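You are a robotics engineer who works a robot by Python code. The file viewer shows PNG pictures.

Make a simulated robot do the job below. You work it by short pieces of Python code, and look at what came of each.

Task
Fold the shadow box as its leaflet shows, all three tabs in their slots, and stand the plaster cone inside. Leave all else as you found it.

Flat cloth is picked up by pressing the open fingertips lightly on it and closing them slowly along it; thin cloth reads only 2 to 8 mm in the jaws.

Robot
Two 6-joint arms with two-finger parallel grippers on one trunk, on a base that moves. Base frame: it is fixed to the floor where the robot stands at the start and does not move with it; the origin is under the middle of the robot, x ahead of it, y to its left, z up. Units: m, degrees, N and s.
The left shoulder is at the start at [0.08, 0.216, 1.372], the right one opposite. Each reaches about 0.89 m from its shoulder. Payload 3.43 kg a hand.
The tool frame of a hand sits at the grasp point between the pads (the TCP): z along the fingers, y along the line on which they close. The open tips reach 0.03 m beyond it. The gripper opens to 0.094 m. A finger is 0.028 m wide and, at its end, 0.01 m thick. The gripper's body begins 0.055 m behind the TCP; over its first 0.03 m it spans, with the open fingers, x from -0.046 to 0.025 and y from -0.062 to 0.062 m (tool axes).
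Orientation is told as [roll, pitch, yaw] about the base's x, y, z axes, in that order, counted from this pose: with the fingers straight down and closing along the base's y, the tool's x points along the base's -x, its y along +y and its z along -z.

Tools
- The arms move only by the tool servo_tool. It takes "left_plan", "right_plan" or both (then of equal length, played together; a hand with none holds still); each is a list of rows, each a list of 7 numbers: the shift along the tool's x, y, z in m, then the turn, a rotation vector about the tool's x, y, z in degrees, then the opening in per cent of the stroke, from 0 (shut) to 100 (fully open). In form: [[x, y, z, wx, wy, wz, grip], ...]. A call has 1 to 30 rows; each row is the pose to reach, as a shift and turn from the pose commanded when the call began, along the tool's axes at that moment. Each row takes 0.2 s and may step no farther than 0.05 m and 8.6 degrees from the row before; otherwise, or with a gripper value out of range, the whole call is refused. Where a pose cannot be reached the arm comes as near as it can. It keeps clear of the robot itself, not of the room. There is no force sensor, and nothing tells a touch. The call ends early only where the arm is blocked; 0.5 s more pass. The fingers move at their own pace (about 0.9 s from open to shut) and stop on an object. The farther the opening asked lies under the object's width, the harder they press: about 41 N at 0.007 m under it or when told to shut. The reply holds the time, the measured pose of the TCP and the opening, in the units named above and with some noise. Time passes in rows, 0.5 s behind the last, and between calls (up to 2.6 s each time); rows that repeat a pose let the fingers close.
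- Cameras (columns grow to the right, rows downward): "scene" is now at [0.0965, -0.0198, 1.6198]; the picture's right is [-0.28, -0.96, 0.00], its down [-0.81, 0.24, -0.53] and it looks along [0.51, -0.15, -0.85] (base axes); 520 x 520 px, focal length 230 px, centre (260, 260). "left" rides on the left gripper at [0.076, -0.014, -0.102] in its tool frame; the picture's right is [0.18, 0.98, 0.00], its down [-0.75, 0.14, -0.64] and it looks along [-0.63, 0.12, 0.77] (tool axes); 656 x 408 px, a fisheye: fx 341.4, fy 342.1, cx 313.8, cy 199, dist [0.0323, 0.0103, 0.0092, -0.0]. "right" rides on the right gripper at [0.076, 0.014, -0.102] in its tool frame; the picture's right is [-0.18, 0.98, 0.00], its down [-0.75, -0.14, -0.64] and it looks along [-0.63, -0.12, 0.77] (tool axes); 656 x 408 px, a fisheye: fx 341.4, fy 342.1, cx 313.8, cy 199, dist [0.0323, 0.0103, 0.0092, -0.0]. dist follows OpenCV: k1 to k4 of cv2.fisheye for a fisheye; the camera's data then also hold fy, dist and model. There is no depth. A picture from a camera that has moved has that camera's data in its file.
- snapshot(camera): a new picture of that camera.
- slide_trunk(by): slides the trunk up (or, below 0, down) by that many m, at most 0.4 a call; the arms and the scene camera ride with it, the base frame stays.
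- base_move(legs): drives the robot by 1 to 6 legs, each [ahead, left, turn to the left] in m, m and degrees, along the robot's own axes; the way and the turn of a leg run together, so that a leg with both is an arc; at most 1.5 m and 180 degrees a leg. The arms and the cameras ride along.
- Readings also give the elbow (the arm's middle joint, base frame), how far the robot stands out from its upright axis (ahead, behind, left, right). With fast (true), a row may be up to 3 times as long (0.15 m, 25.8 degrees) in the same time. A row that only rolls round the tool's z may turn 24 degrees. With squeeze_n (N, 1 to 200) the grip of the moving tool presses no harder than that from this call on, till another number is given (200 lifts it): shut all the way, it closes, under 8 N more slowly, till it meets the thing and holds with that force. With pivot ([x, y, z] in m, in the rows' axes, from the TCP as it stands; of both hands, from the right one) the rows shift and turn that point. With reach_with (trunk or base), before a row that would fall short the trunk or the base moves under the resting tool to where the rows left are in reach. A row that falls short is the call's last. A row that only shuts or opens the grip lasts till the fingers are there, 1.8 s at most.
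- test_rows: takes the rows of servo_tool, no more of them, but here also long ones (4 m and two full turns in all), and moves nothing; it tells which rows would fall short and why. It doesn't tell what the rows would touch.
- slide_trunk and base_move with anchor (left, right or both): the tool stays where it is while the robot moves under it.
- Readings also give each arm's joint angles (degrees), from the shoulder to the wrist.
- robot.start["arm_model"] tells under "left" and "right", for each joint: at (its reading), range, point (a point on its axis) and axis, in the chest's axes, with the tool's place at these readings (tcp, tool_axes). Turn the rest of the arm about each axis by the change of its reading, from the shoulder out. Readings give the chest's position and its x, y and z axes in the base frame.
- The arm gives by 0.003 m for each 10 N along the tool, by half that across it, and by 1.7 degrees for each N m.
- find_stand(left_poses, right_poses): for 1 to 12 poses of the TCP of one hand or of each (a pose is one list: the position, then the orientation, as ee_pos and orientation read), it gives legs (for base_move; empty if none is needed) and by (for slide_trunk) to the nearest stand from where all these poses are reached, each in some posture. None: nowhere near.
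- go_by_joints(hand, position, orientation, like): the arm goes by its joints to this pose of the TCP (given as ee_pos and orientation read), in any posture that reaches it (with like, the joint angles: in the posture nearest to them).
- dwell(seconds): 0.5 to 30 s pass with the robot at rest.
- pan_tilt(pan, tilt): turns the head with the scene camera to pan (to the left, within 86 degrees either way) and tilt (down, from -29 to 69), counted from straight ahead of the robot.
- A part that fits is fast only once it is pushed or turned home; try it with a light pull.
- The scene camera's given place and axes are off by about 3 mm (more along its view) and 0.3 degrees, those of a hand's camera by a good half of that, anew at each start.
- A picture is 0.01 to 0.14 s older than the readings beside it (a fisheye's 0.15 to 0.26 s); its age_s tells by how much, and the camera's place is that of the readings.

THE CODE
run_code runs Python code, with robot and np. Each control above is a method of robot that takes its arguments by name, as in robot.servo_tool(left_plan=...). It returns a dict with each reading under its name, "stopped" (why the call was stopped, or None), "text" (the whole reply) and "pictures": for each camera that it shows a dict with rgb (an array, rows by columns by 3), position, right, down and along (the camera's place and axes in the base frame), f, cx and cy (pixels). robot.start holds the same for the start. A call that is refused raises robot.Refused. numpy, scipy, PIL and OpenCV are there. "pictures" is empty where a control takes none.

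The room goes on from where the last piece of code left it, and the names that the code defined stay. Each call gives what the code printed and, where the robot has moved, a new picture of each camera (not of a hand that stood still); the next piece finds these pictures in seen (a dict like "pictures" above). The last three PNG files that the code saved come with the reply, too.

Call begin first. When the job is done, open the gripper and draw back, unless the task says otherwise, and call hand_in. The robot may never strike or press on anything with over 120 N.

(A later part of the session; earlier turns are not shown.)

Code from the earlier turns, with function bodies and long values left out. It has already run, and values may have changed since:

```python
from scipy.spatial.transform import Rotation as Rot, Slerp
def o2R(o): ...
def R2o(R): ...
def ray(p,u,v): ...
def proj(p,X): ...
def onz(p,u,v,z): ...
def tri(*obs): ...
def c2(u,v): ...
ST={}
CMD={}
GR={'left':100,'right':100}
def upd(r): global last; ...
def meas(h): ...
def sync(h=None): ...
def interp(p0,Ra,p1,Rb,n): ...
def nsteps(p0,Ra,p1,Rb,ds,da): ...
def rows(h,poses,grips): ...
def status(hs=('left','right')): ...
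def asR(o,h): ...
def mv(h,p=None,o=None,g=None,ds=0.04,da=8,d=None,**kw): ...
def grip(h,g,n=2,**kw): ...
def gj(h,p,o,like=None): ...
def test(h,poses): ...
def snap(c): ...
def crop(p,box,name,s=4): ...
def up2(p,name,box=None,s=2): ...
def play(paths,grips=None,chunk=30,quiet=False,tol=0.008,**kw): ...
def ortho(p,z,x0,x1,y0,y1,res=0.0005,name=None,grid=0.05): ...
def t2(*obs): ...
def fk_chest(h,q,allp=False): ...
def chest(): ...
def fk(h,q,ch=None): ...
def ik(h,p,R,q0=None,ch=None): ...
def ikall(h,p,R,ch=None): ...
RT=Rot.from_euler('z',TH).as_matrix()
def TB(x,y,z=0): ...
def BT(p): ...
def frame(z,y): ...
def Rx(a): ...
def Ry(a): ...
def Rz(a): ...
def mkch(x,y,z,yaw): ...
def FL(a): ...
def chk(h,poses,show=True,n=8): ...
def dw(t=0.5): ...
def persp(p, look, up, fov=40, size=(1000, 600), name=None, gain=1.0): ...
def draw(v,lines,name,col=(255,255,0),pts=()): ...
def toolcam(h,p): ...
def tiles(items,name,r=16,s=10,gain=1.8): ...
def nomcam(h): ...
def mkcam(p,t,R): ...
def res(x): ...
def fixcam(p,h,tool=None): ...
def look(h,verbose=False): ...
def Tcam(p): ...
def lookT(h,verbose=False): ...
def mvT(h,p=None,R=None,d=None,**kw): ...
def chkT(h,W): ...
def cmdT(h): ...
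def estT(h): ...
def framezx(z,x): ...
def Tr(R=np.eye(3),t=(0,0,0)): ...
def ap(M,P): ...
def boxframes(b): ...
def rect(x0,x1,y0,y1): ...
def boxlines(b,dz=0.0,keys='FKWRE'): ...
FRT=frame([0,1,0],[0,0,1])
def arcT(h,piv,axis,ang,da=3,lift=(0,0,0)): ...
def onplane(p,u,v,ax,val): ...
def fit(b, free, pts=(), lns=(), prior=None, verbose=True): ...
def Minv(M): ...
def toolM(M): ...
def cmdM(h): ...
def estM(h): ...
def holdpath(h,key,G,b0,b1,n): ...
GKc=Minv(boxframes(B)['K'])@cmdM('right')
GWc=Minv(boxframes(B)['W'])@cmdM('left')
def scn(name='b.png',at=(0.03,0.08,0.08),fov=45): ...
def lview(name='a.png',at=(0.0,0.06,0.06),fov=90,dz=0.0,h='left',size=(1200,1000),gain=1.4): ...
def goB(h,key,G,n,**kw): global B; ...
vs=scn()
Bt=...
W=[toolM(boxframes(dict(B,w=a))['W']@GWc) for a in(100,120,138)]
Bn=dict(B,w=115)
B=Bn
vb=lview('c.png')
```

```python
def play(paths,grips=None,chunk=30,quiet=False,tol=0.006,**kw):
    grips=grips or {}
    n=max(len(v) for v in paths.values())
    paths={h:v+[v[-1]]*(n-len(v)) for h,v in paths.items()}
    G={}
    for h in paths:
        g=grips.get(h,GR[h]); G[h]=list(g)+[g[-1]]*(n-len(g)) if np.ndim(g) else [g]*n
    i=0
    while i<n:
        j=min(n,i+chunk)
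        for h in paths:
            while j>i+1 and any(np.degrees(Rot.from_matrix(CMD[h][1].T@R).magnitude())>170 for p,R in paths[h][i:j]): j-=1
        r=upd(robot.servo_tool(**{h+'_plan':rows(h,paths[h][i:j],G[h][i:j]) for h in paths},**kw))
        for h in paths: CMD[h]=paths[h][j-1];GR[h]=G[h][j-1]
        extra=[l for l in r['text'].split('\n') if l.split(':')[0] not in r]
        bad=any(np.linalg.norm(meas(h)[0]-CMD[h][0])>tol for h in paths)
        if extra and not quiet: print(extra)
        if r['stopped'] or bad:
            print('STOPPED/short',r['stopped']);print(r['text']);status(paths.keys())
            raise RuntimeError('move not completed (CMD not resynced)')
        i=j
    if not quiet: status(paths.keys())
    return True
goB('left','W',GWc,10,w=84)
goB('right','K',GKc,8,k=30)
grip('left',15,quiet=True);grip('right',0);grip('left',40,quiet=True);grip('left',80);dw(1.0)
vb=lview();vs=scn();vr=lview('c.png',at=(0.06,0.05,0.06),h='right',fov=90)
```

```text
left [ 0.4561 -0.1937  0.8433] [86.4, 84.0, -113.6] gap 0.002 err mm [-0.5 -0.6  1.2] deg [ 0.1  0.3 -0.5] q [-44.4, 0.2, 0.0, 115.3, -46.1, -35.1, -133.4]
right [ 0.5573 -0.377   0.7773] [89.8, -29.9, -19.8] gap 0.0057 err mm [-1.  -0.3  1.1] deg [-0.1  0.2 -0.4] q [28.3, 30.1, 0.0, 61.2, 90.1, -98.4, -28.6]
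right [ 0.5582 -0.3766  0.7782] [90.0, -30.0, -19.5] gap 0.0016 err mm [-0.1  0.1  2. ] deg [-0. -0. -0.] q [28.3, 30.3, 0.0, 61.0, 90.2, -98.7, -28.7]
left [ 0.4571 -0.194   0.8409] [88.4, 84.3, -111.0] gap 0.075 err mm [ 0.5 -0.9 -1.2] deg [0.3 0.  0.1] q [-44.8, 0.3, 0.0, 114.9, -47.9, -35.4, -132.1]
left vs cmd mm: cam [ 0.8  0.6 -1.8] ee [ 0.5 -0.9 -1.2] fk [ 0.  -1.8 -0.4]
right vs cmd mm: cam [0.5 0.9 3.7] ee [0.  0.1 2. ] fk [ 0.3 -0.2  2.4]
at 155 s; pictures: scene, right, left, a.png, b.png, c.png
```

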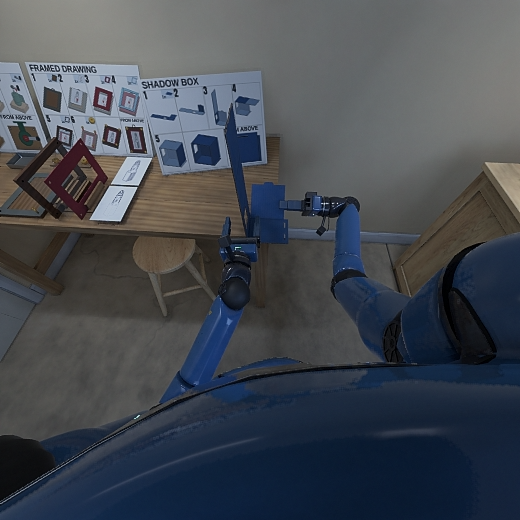

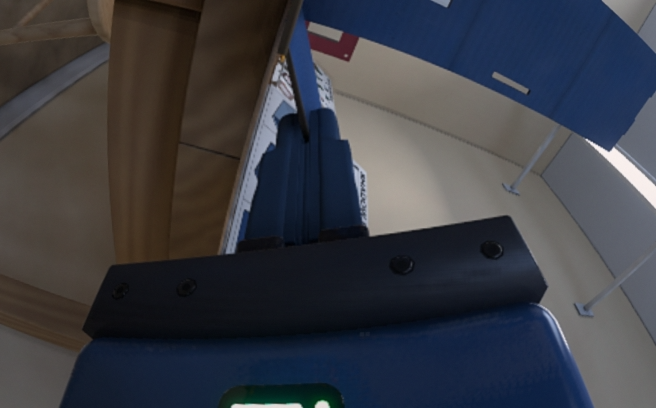

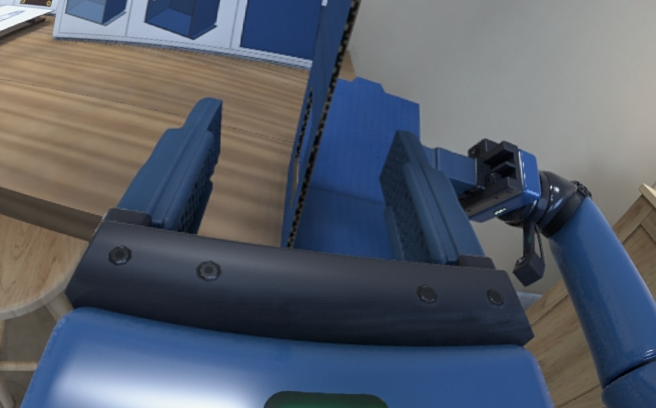

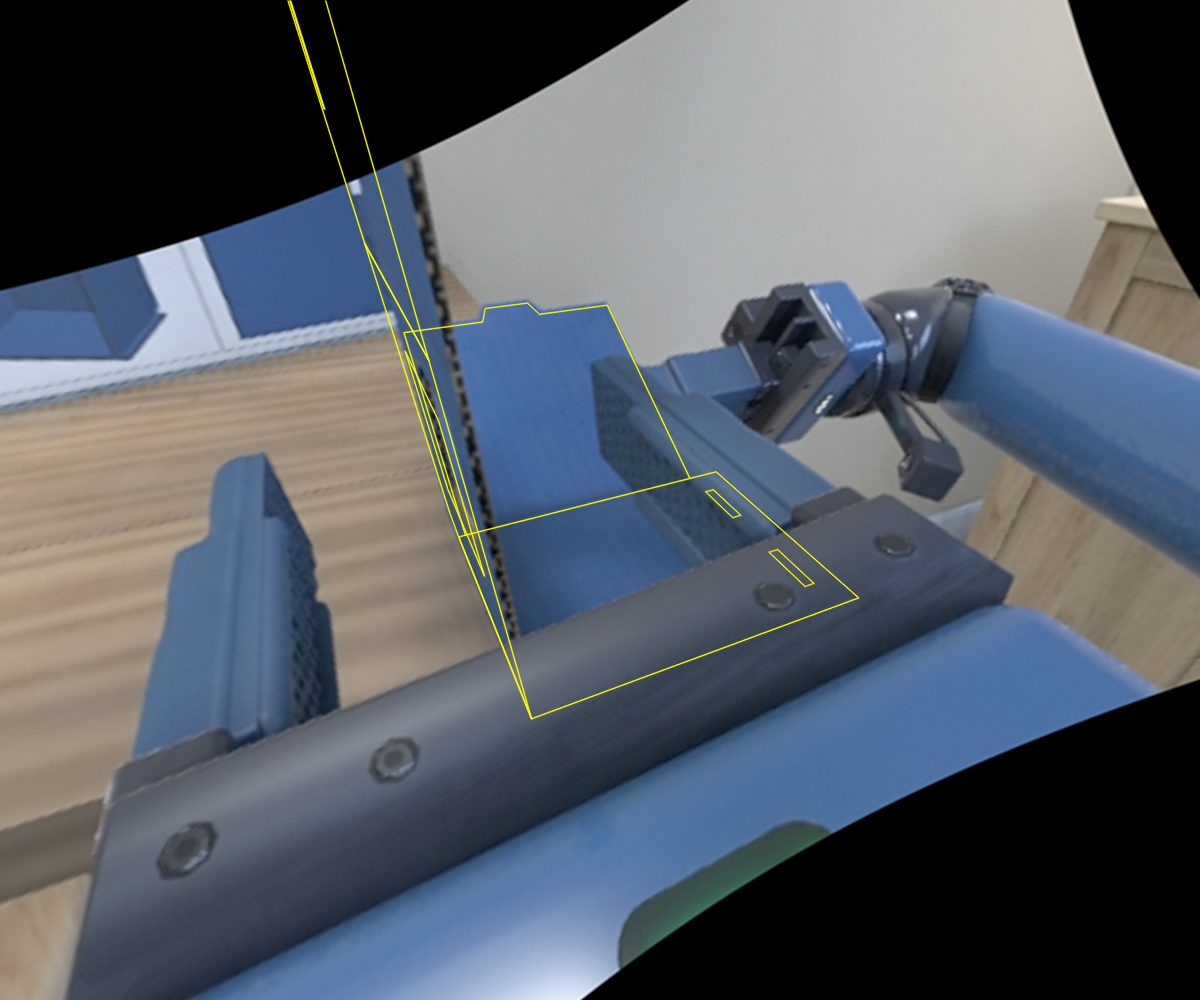

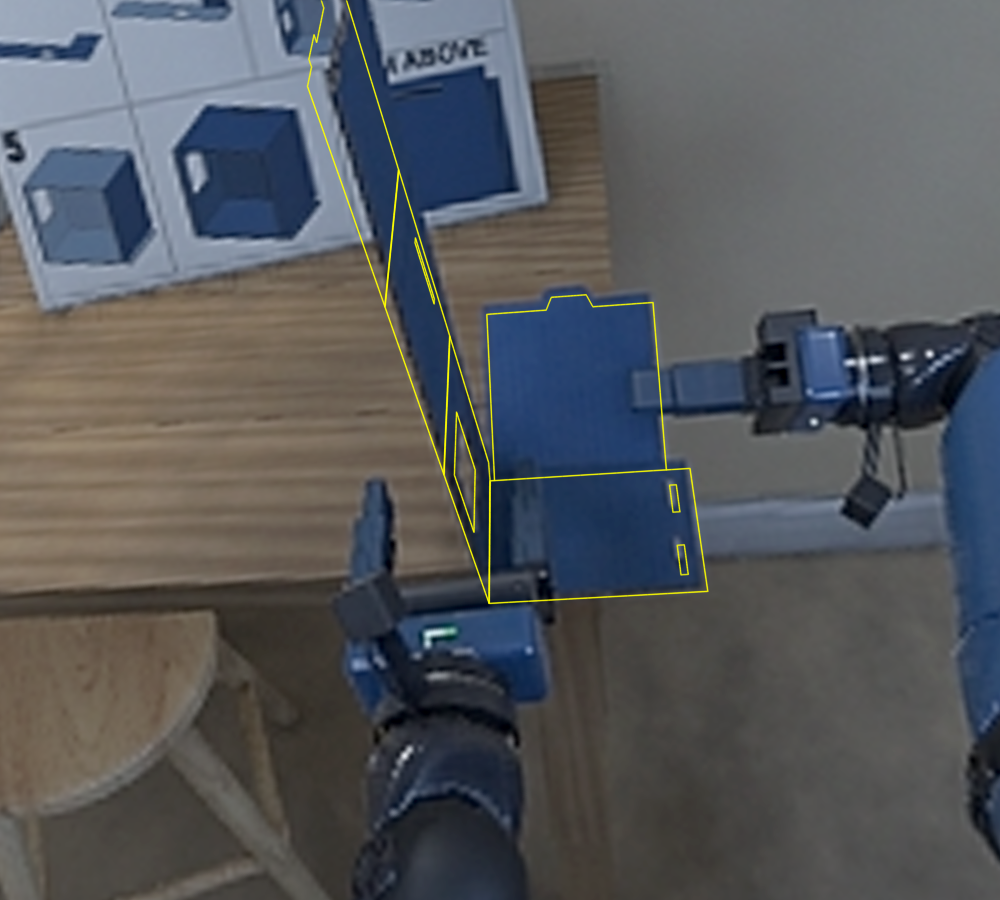

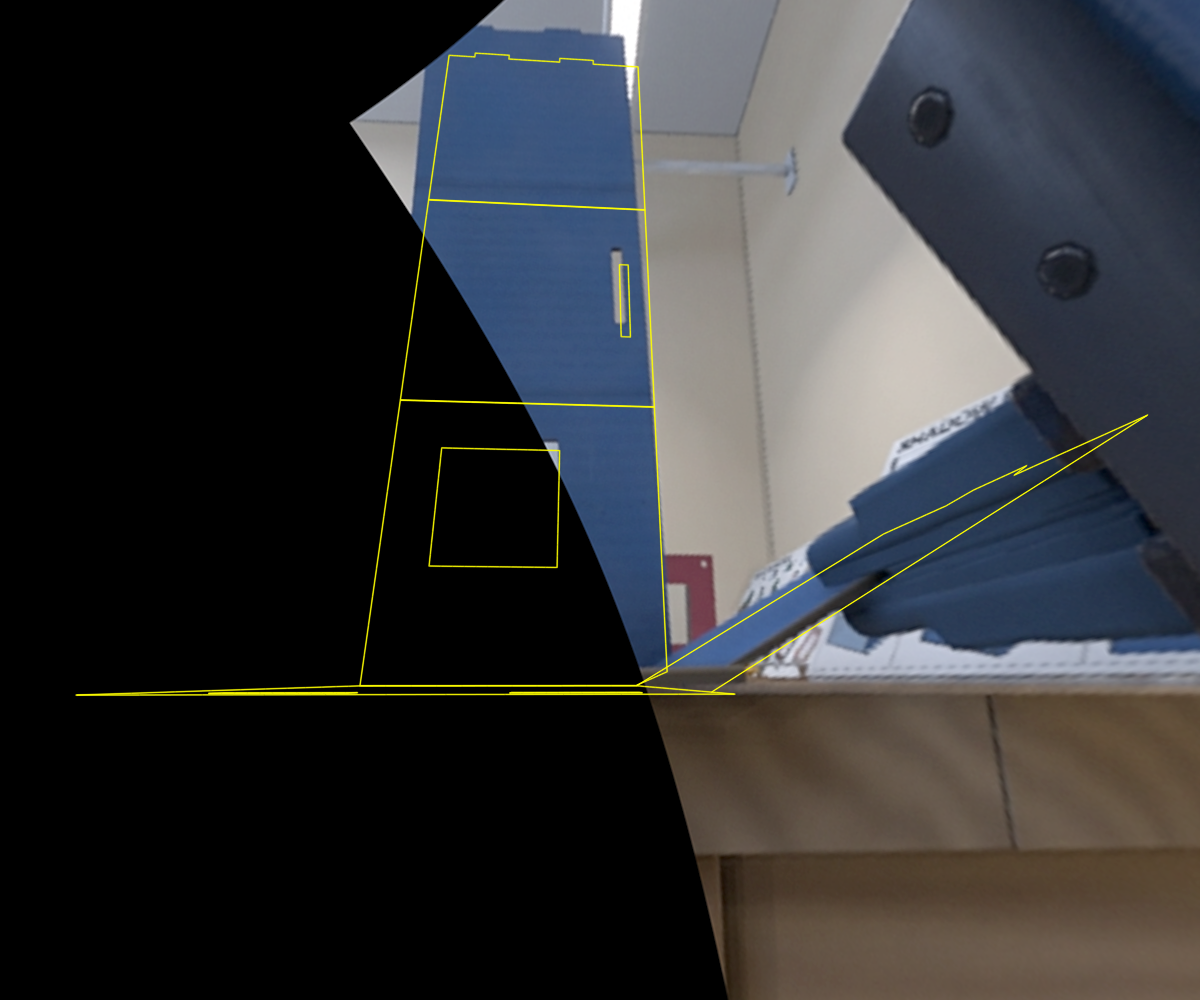

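```python
Bt=fit(B,['w','y'],lns=[(vb,'W',(0,0,0),(0,0.1,0),uv) for uv in[(412,165),(441,300),(474,460),(514,630)]],prior={'y':0.002});B['w']=Bt['w']
mvT('left',d=[-0.05,0,0],ds=0.015,quiet=True)
Rv=framezx([1,-0.15,-0.15],[0,0.5,1])
W=[([-0.08,0.07,0.07],Rv)];chkT('left',W);mvT('left',*W[0],g=100)
mvT('right',d=[0,0,-0.002],quiet=True)
grip('right',10,quiet=True);grip('right',25);dw(1)
vb=lview(at=(0.04,0.04,0.06),fov=70);vr=lview('c.png',at=(0.06,0.05,0.06),h='right',fov=90)
```

```text
{'x': -0.024, 'y': 0.0938, 'z': 0.0016, 'yaw': 0, 'k': 30, 'w': 86.1354, 'r': 0, 'e': 0} res [-0.1 -0.   0.3 -0.2 -0.1]
[ -48   -4  121  -31  -40 -125] margin 25 min|j6| 38 res 0.0
every row is in reach
left [ 0.4063 -0.2101  0.8194] [71.3, 61.8, -134.5] gap 0.0941 err mm [ 0.3  0.2 -0.6] deg [0.  0.3 0.2] q [-48.2, -4.0, 0.0, 121.2, -31.6, -40.9, -124.9]
right [ 0.5569 -0.3773  0.7759] [90.1, -30.0, -19.6] gap 0.0233 err mm [-1.4 -0.6  1.7] deg [ 0.1 -0.  -0. ] q [28.4, 30.3, 0.0, 60.5, 90.2, -98.8, -29.1]
left vs cmd mm: cam [ 1.7 -0.1 -1.8] ee [ 0.2  0.3 -0.5] fk [ 0.8 -2.  -0.4]
right vs cmd mm: cam [-1.3 -0.3  2.9] ee [-1.5 -0.5  1.6] fk [-0.2 -0.9  2.4]
at 161 s; pictures: scene, right, left, a.png, c.png
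```

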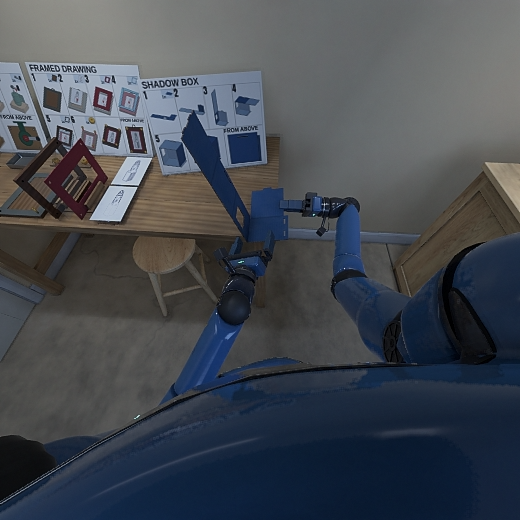

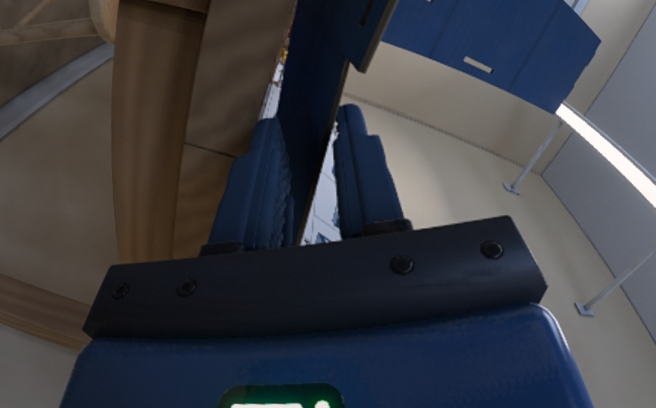

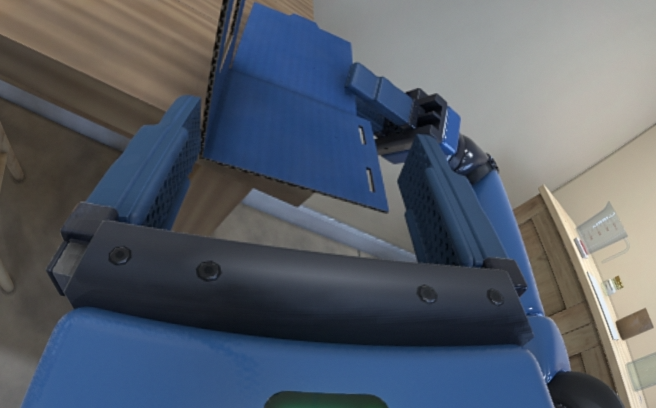

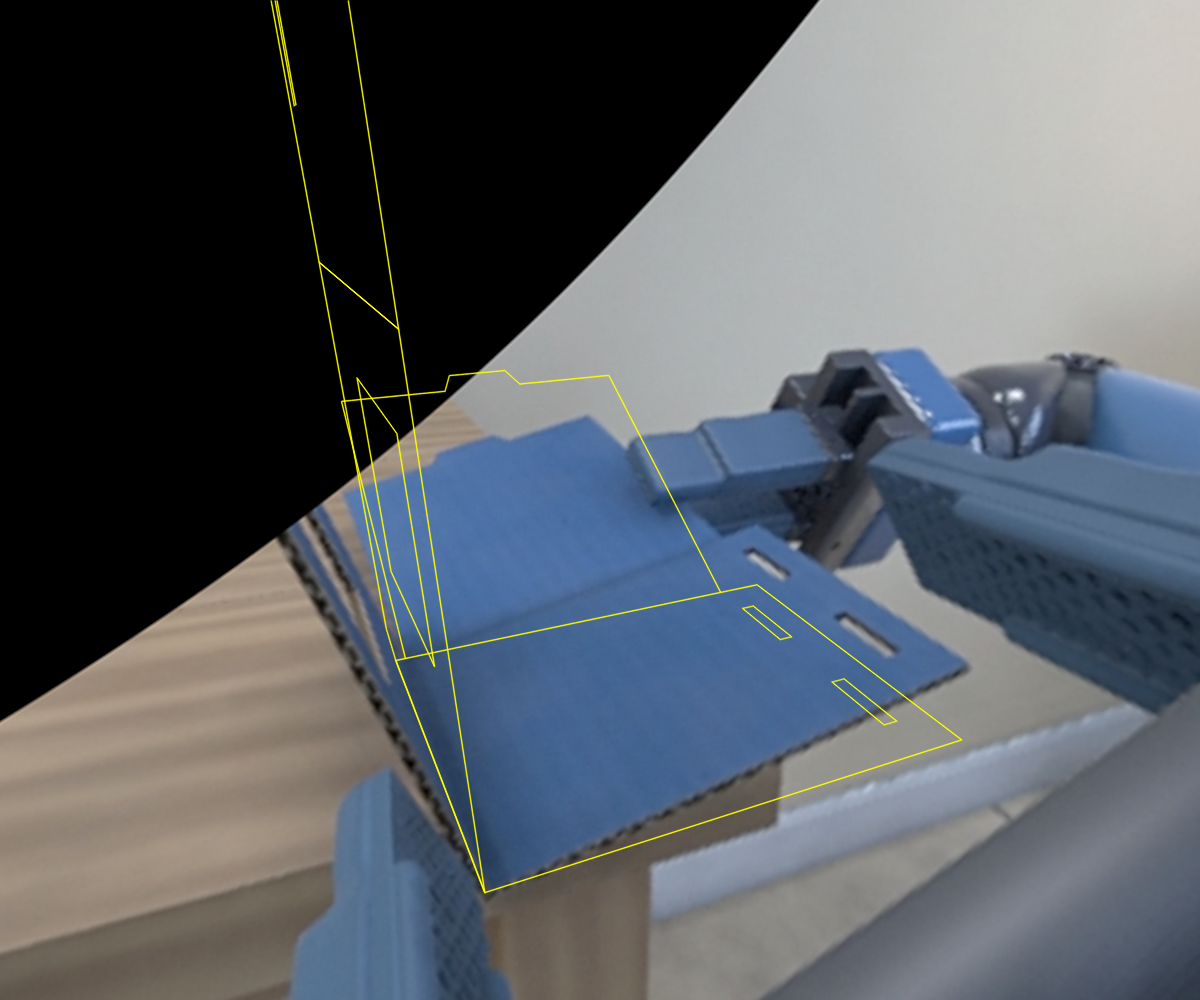

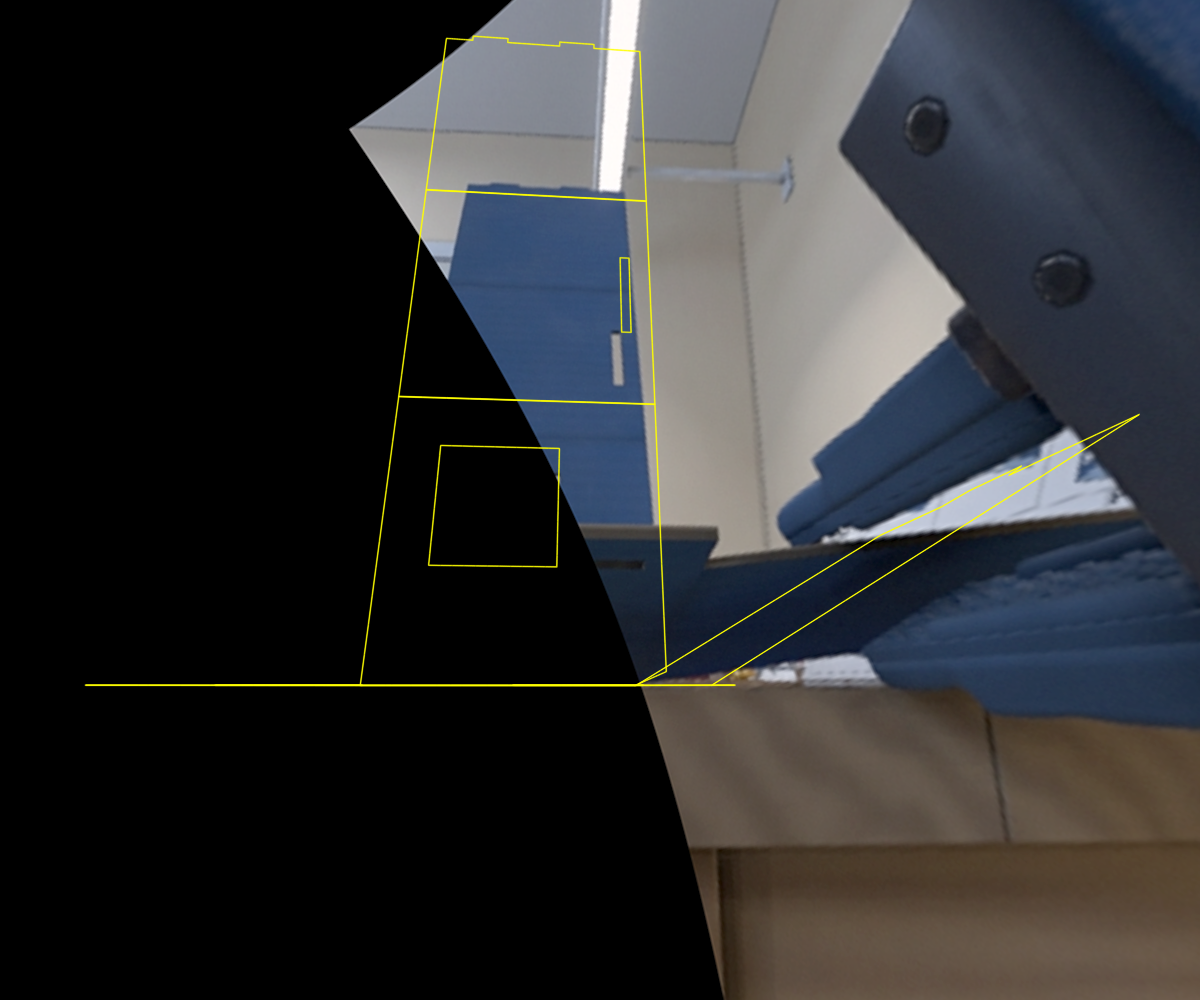

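```python
goB('right','K',GKc,14,k=8);dw()
grip('right',12)
vb=lview(at=(0.04,0.04,0.06),fov=70);vr=lview('c.png',at=(0.06,0.05,0.06),h='right',fov=90);vs=scn()
```

```text
right [ 0.5647 -0.3787  0.7592] [90.0, -8.3, -19.7] gap 0.0233 err mm [0.7 0.  0.9] deg [-0.1 -0.3 -0.2] q [28.2, 32.3, 0.0, 54.1, 89.4, -98.6, -12.0]
right [ 0.5648 -0.3787  0.7589] [90.0, -8.3, -19.7] gap 0.0114 err mm [0.8 0.  0.6] deg [-0.1 -0.3 -0.2] q [28.2, 32.4, 0.0, 53.9, 89.4, -98.6, -12.1]
left vs cmd mm: cam [ 1.7 -0.1 -1.8] ee [ 0.2  0.3 -0.4] fk [ 1.1 -2.3  0.4]
right vs cmd mm: cam [-0.6 -0.2  1.7] ee [0.8 0.  0.6] fk [ 1.1 -0.6  1.1]
at 165 s; pictures: scene, right, a.png, c.png, b.png
```

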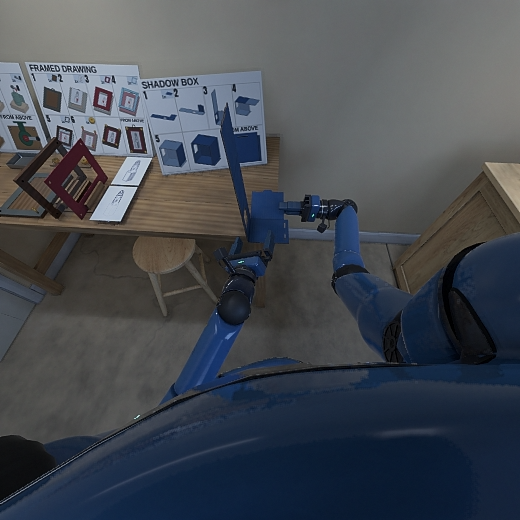

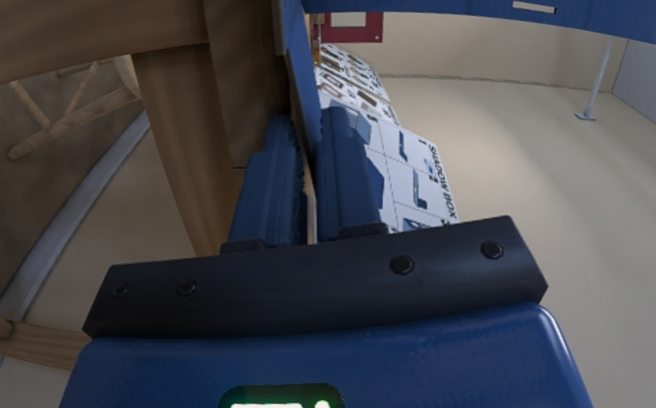

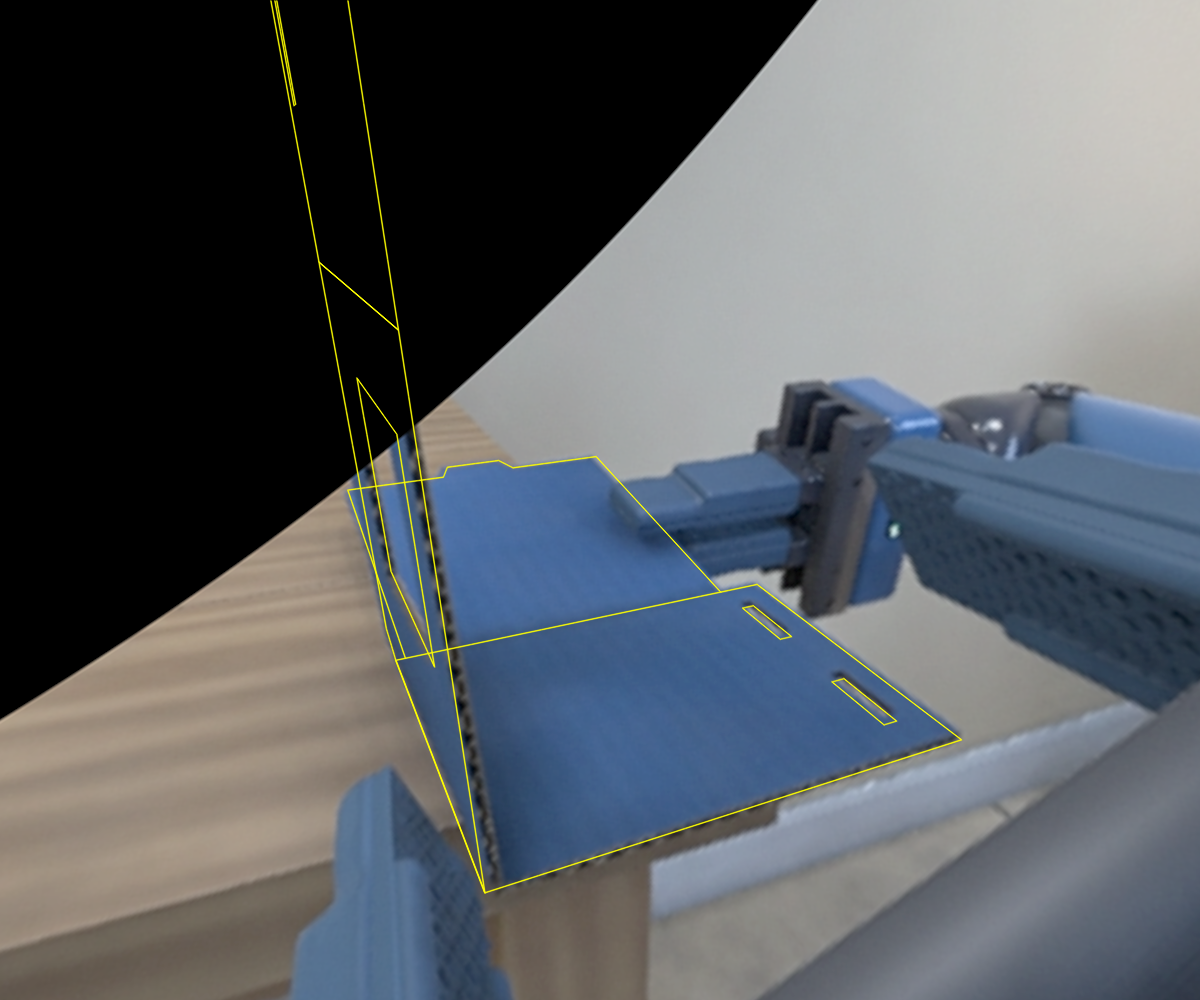

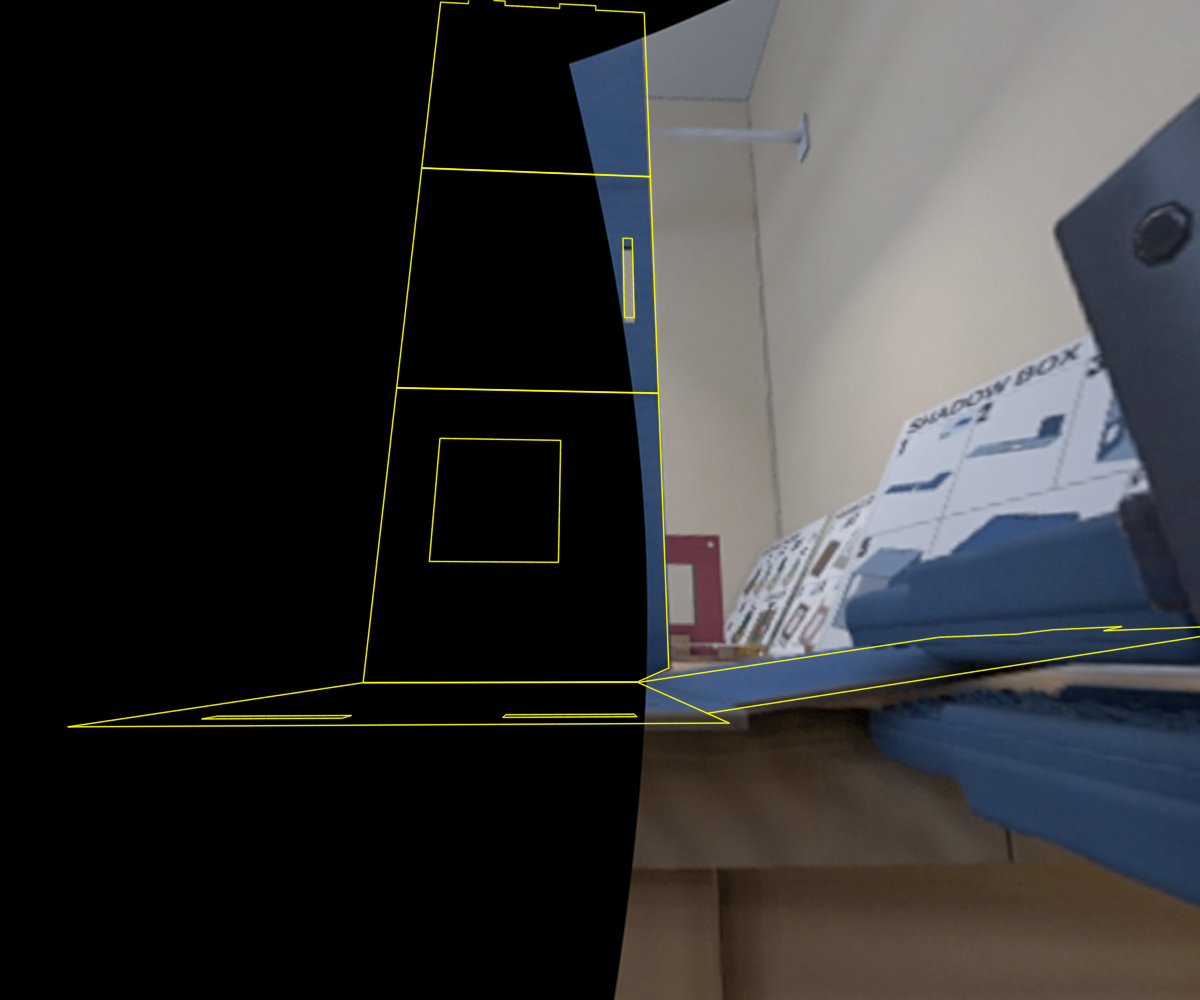

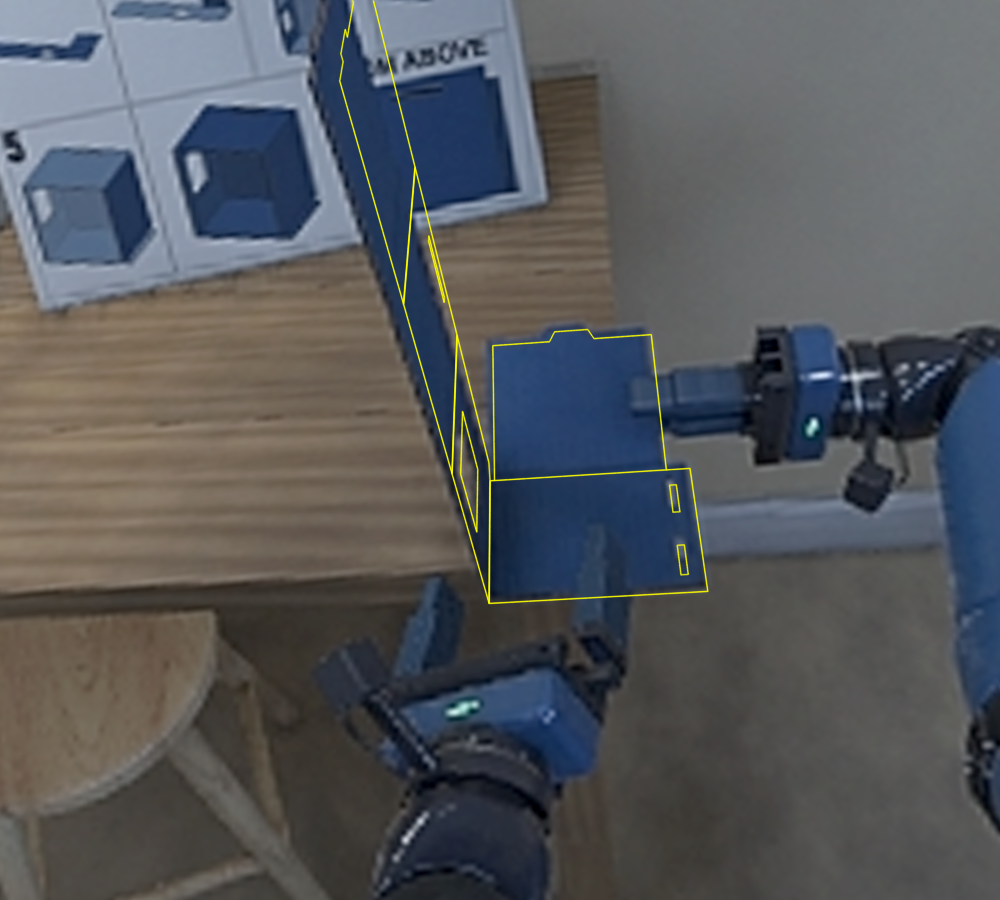

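```python
B=fit(B,['x','y','yaw','k','w'],pts=[(vb,'F',(0,-0.1325,0.0015),(960,733)),(vb,'K',(0.117,-0.117,0.0015),(597,456)),(vb,'F',(0.1,-0.1325,0.0015),(753,579)),(vr,'F',(0.1,-0.1325,0.0015),(749,716)),(vb,'F',(0,0,0),(495,890))],
 lns=[(vb,'W',(0,0,0),(0,0.1,0),uv) for uv in[(413,430),(445,600),(476,780)]]+[(vr,'K',(0,-0.117,0),(0.1,-0.117,0),(1020,671))])
print(estT('right')[0],cmdT('right')[0],Minv(boxframes(B)['K'])@estM('right'))
```

```text
{'x': -0.0232, 'y': 0.0917, 'z': 0.0016, 'yaw': 0.7221, 'k': 7.1998, 'w': 84.9663, 'r': 0, 'e': 0} res [ 0.2 -0.4  0.7  0.3  0.6  0.1 -0.2 -0.5  0.3 -0.4  0.2  0.3  0.4  0.   0.3  0.1 -0.1 -0.1  0. ]
[ 0.1262 -0.0359  0.0091] [ 0.1252 -0.036   0.0083] [[-0.9997 -0.0196  0.0149  0.0483]
 [ 0.0149  0.0025  0.9999 -0.1295]
 [-0.0196  0.9998 -0.0022  0.0015]
 [ 0.      0.      0.      1.    ]]
at 165 s; pictures: none, as the robot has not moved
```

```python
B['y']=0.093;B['yaw']=0.3;B['x']=-0.0228
GKc=Tr(FRT,[0.049,-0.130,-0.0006])
mv('right',*toolM(boxframes(B)['K']@GKc),quiet=True);grip('right',0);dw()
print(np.round(Minv(boxframes(B)['K'])@estM('right'),4))
goB('right','K',GKc,22,k=90,z=0.0011);dw()
vr=lview('c.png',at=(0.06,0.0,0.04),h='right',fov=70)
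goB('right','K',GKc,8,k=118);dw()
vb=lview(at=(0.04,0.04,0.06),fov=70);vr=lview('b.png',at=(0.06,0.0,0.04),h='right',fov=70)
```

```text
right [ 0.5655 -0.3795  0.7578] [90.1, -7.5, -19.1] gap 0.0016 err mm [ 0.3 -0.1  0.7] deg [-0.  -0.3  0.1] q [28.2, 33.0, 0.0, 52.7, 89.3, -99.1, -11.8]
[[-1.     -0.0047 -0.0019  0.0495]
 [-0.0019 -0.001   1.     -0.1302]
 [-0.0047  1.      0.001   0.0004]
 [ 0.      0.      0.      1.    ]]
right [ 0.5195 -0.3627  0.8011] [174.3, -89.5, -103.6] gap 0.0016 err mm [-0.3  0.9  1. ] deg [ 0.5 -0.1 -0.1] q [29.1, 22.9, 0.0, 76.5, 92.1, -99.6, -80.3]
right vs cmd mm: cam [-0.7 -0.9  0.6] ee [-0.2  1.   0.8] fk [ 0.5 -0.8  1.5]
right [ 0.4976 -0.3561  0.796 ] [-90.7, -61.7, 161.4] gap 0.0016 err mm [-0.4 -0.1  1.4] deg [ 0.2 -0.4 -0. ] q [29.7, 19.0, 0.0, 81.6, 92.3, -100.2, -107.3]
left vs cmd mm: cam [ 1.5 -0.1 -1.7] ee [ 0.1  0.3 -0.4] fk [ 0.6 -2.  -0.4]
right vs cmd mm: cam [ 0.1 -1.2  1.9] ee [-0.4 -0.1  1.4] fk [-0.2 -1.6  1.8]
at 175 s; pictures: scene, right, c.png, a.png, b.png
```

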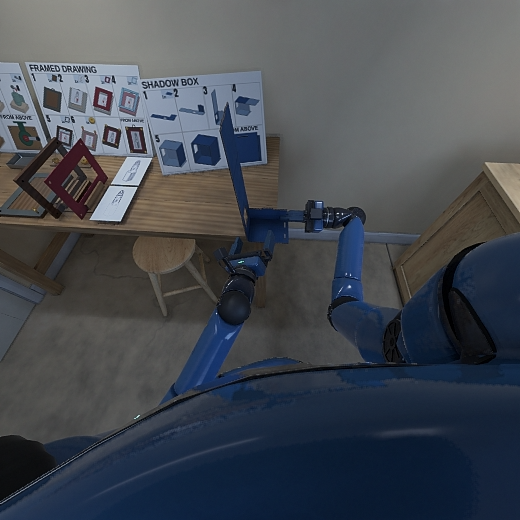

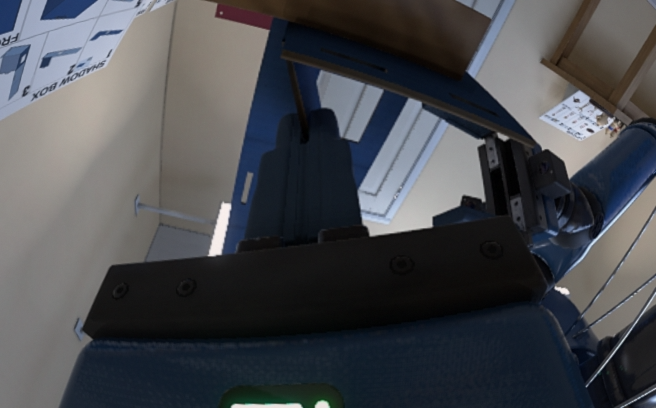

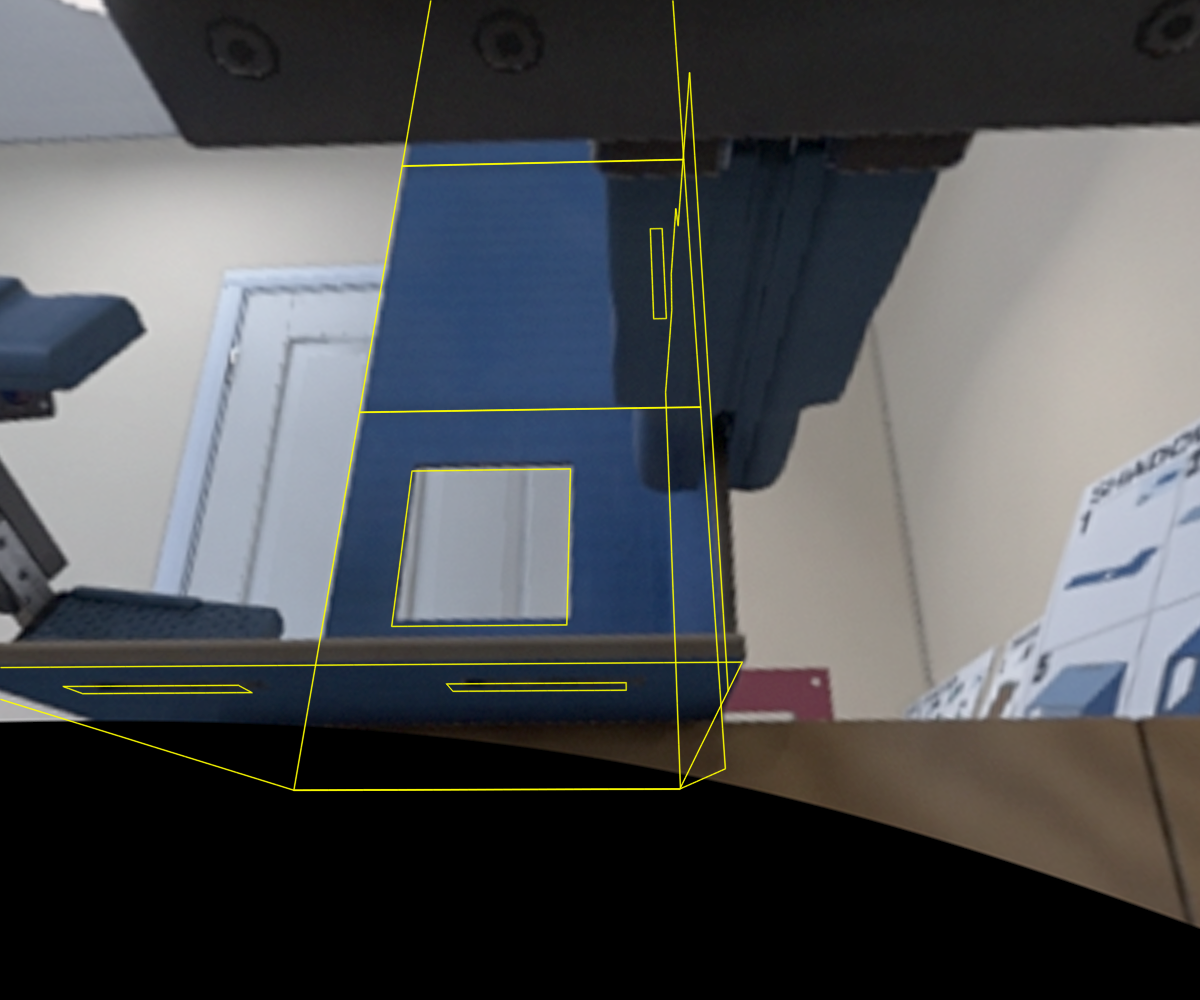

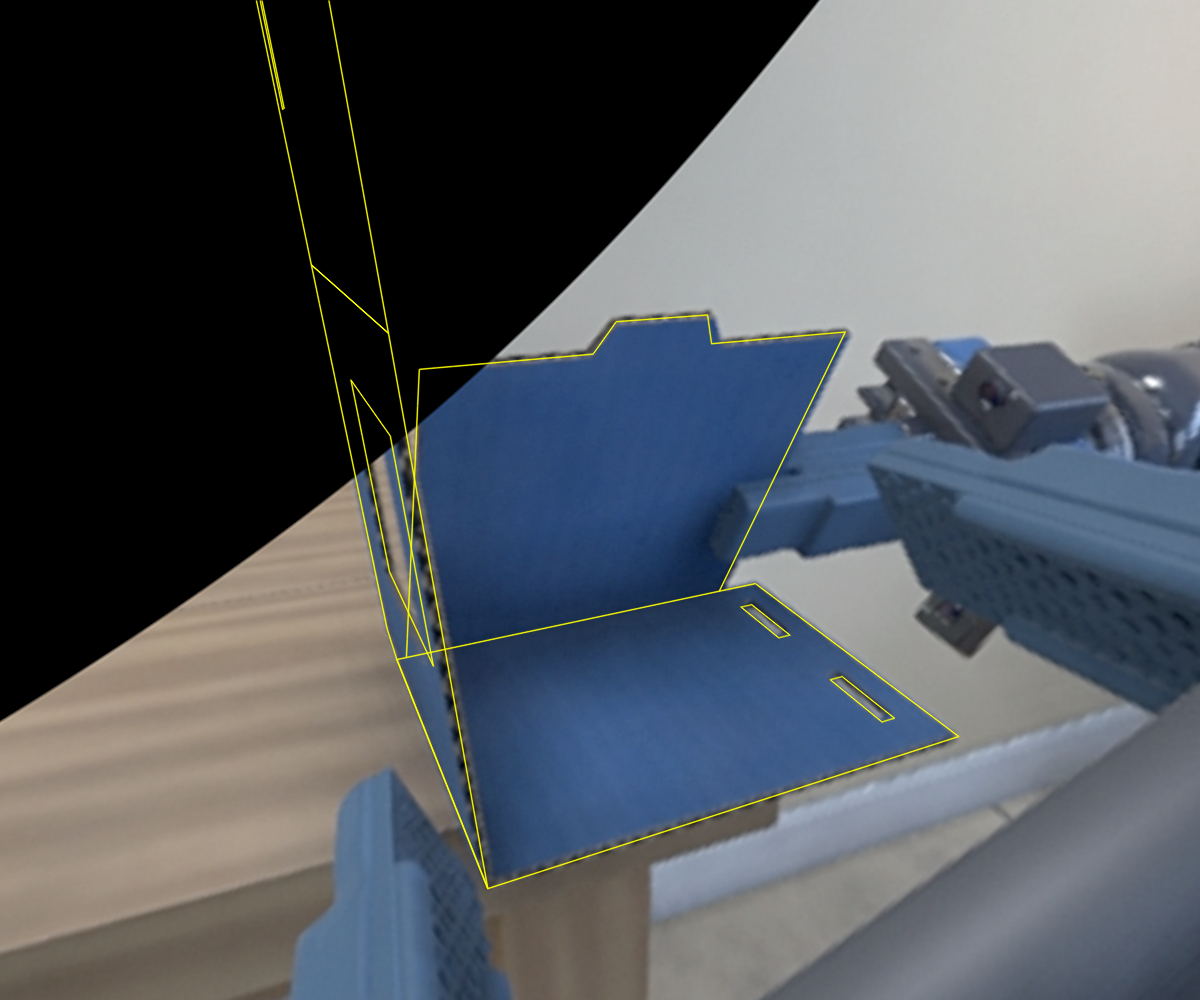

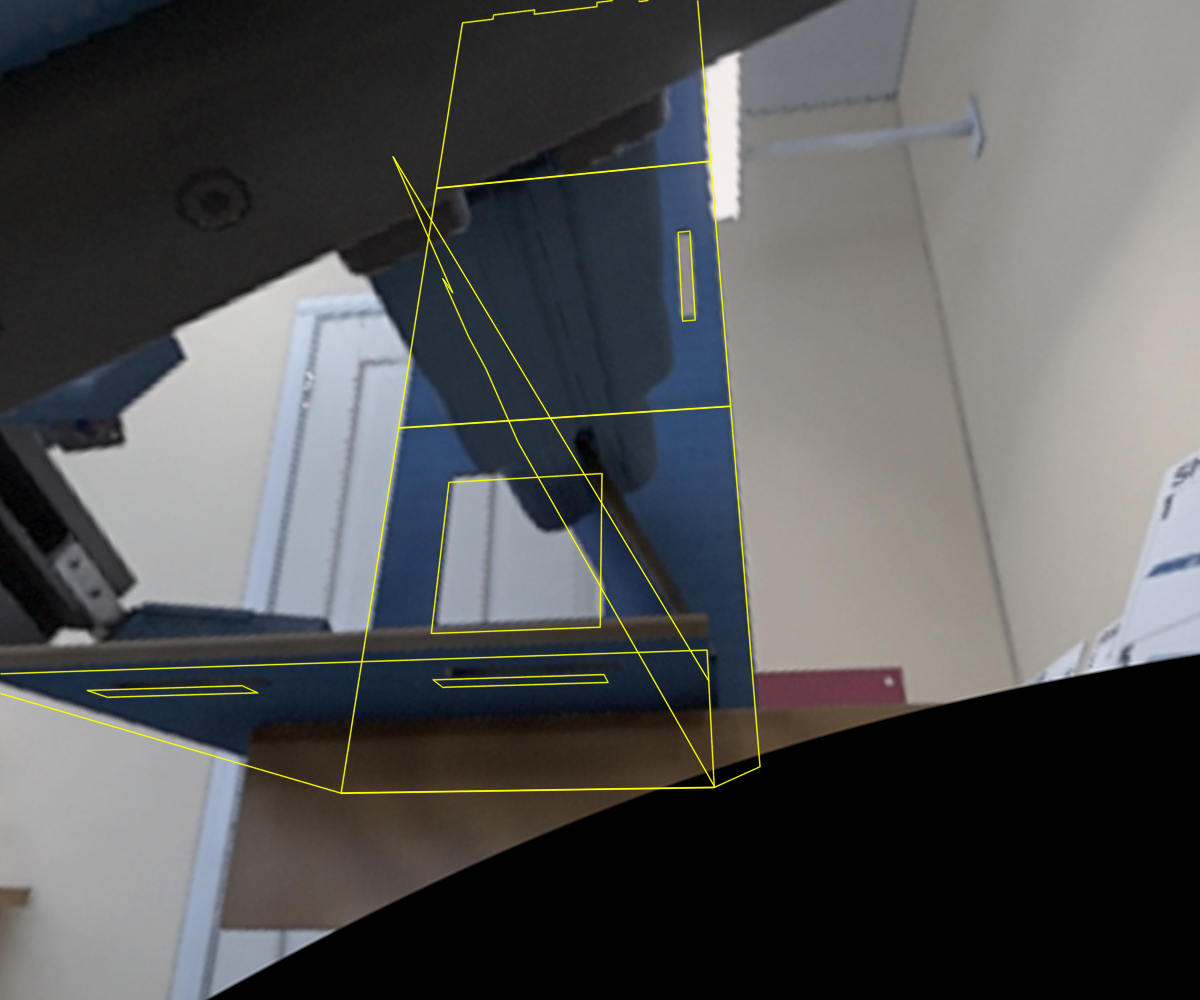

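```python
def defl(h):
    D=Minv(cmdM(h))@estM(h);return RT.T@CMD[h][1]@D[:3,3]*1e3,RT.T@CMD[h][1]@Rot.from_matrix(D[:3,:3]).as_rotvec(degrees=True)
for k in (122,126,129,132):
    goB('right','K',GKc,2,k=k,z=0.0005);d,a=defl('right');print(k,np.round(d,1),np.round(a,2),ST['right_finger_gap'])
    if np.linalg.norm(d)>3.5 or np.linalg.norm(a)>0.9 or ST['right_finger_gap']>0.0021: break
vb=lview(at=(0.04,0.04,0.06),fov=70);vr=lview('b.png',at=(0.06,0.0,0.04),h='right',fov=70)
```

```text
right [ 0.4946 -0.3564  0.7933] [-90.7, -57.9, 161.3] gap 0.0016 err mm [-0.6 -1.4  0.9] deg [ 0.3 -0.2 -0.1] q [29.7, 18.4, 0.0, 82.0, 92.3, -100.2, -111.4]
122 [-0.1 -1.2  1. ] [ 0.39 -0.08 -0.08] 0.0016
right [ 0.4913 -0.3543  0.792 ] [-90.8, -53.9, 161.4] gap 0.0016 err mm [-1.2 -0.2  1.5] deg [ 0.4 -0.2 -0. ] q [29.8, 17.9, 0.0, 82.3, 92.4, -100.3, -115.6]
126 [-0.6 -0.9  1.2] [ 0.49 -0.08 -0.05] 0.0016
right [ 0.4898 -0.3537  0.79  ] [-90.7, -51.0, 161.2] gap 0.0016 err mm [-0.8 -0.3  1. ] deg [ 0.4 -0.1 -0.1] q [29.8, 17.6, 0.0, 82.7, 92.3, -100.4, -118.5]
129 [-0.3 -0.7  1.4] [ 0.41 -0.02 -0.05] 0.0016
right [ 0.4883 -0.3522  0.7883] [-90.5, -48.3, 161.3] gap 0.0016 err mm [-0.4  0.5  1. ] deg [0.4 0.2 0.1] q [29.8, 17.3, 0.0, 82.8, 92.2, -100.4, -121.5]
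132 [-0.2 -0.1  1.2] [0.32 0.23 0.07] 0.0016
left vs cmd mm: cam [ 1.4 -0.1 -1.7] ee [ 0.   0.2 -0.3] fk [ 0.9 -2.3  0.6]
right vs cmd mm: cam [-0.5  0.   2. ] ee [-0.4  0.5  1. ] fk [ 0.  -0.6  1.3]
at 178 s; pictures: scene, right, a.png, b.png
```

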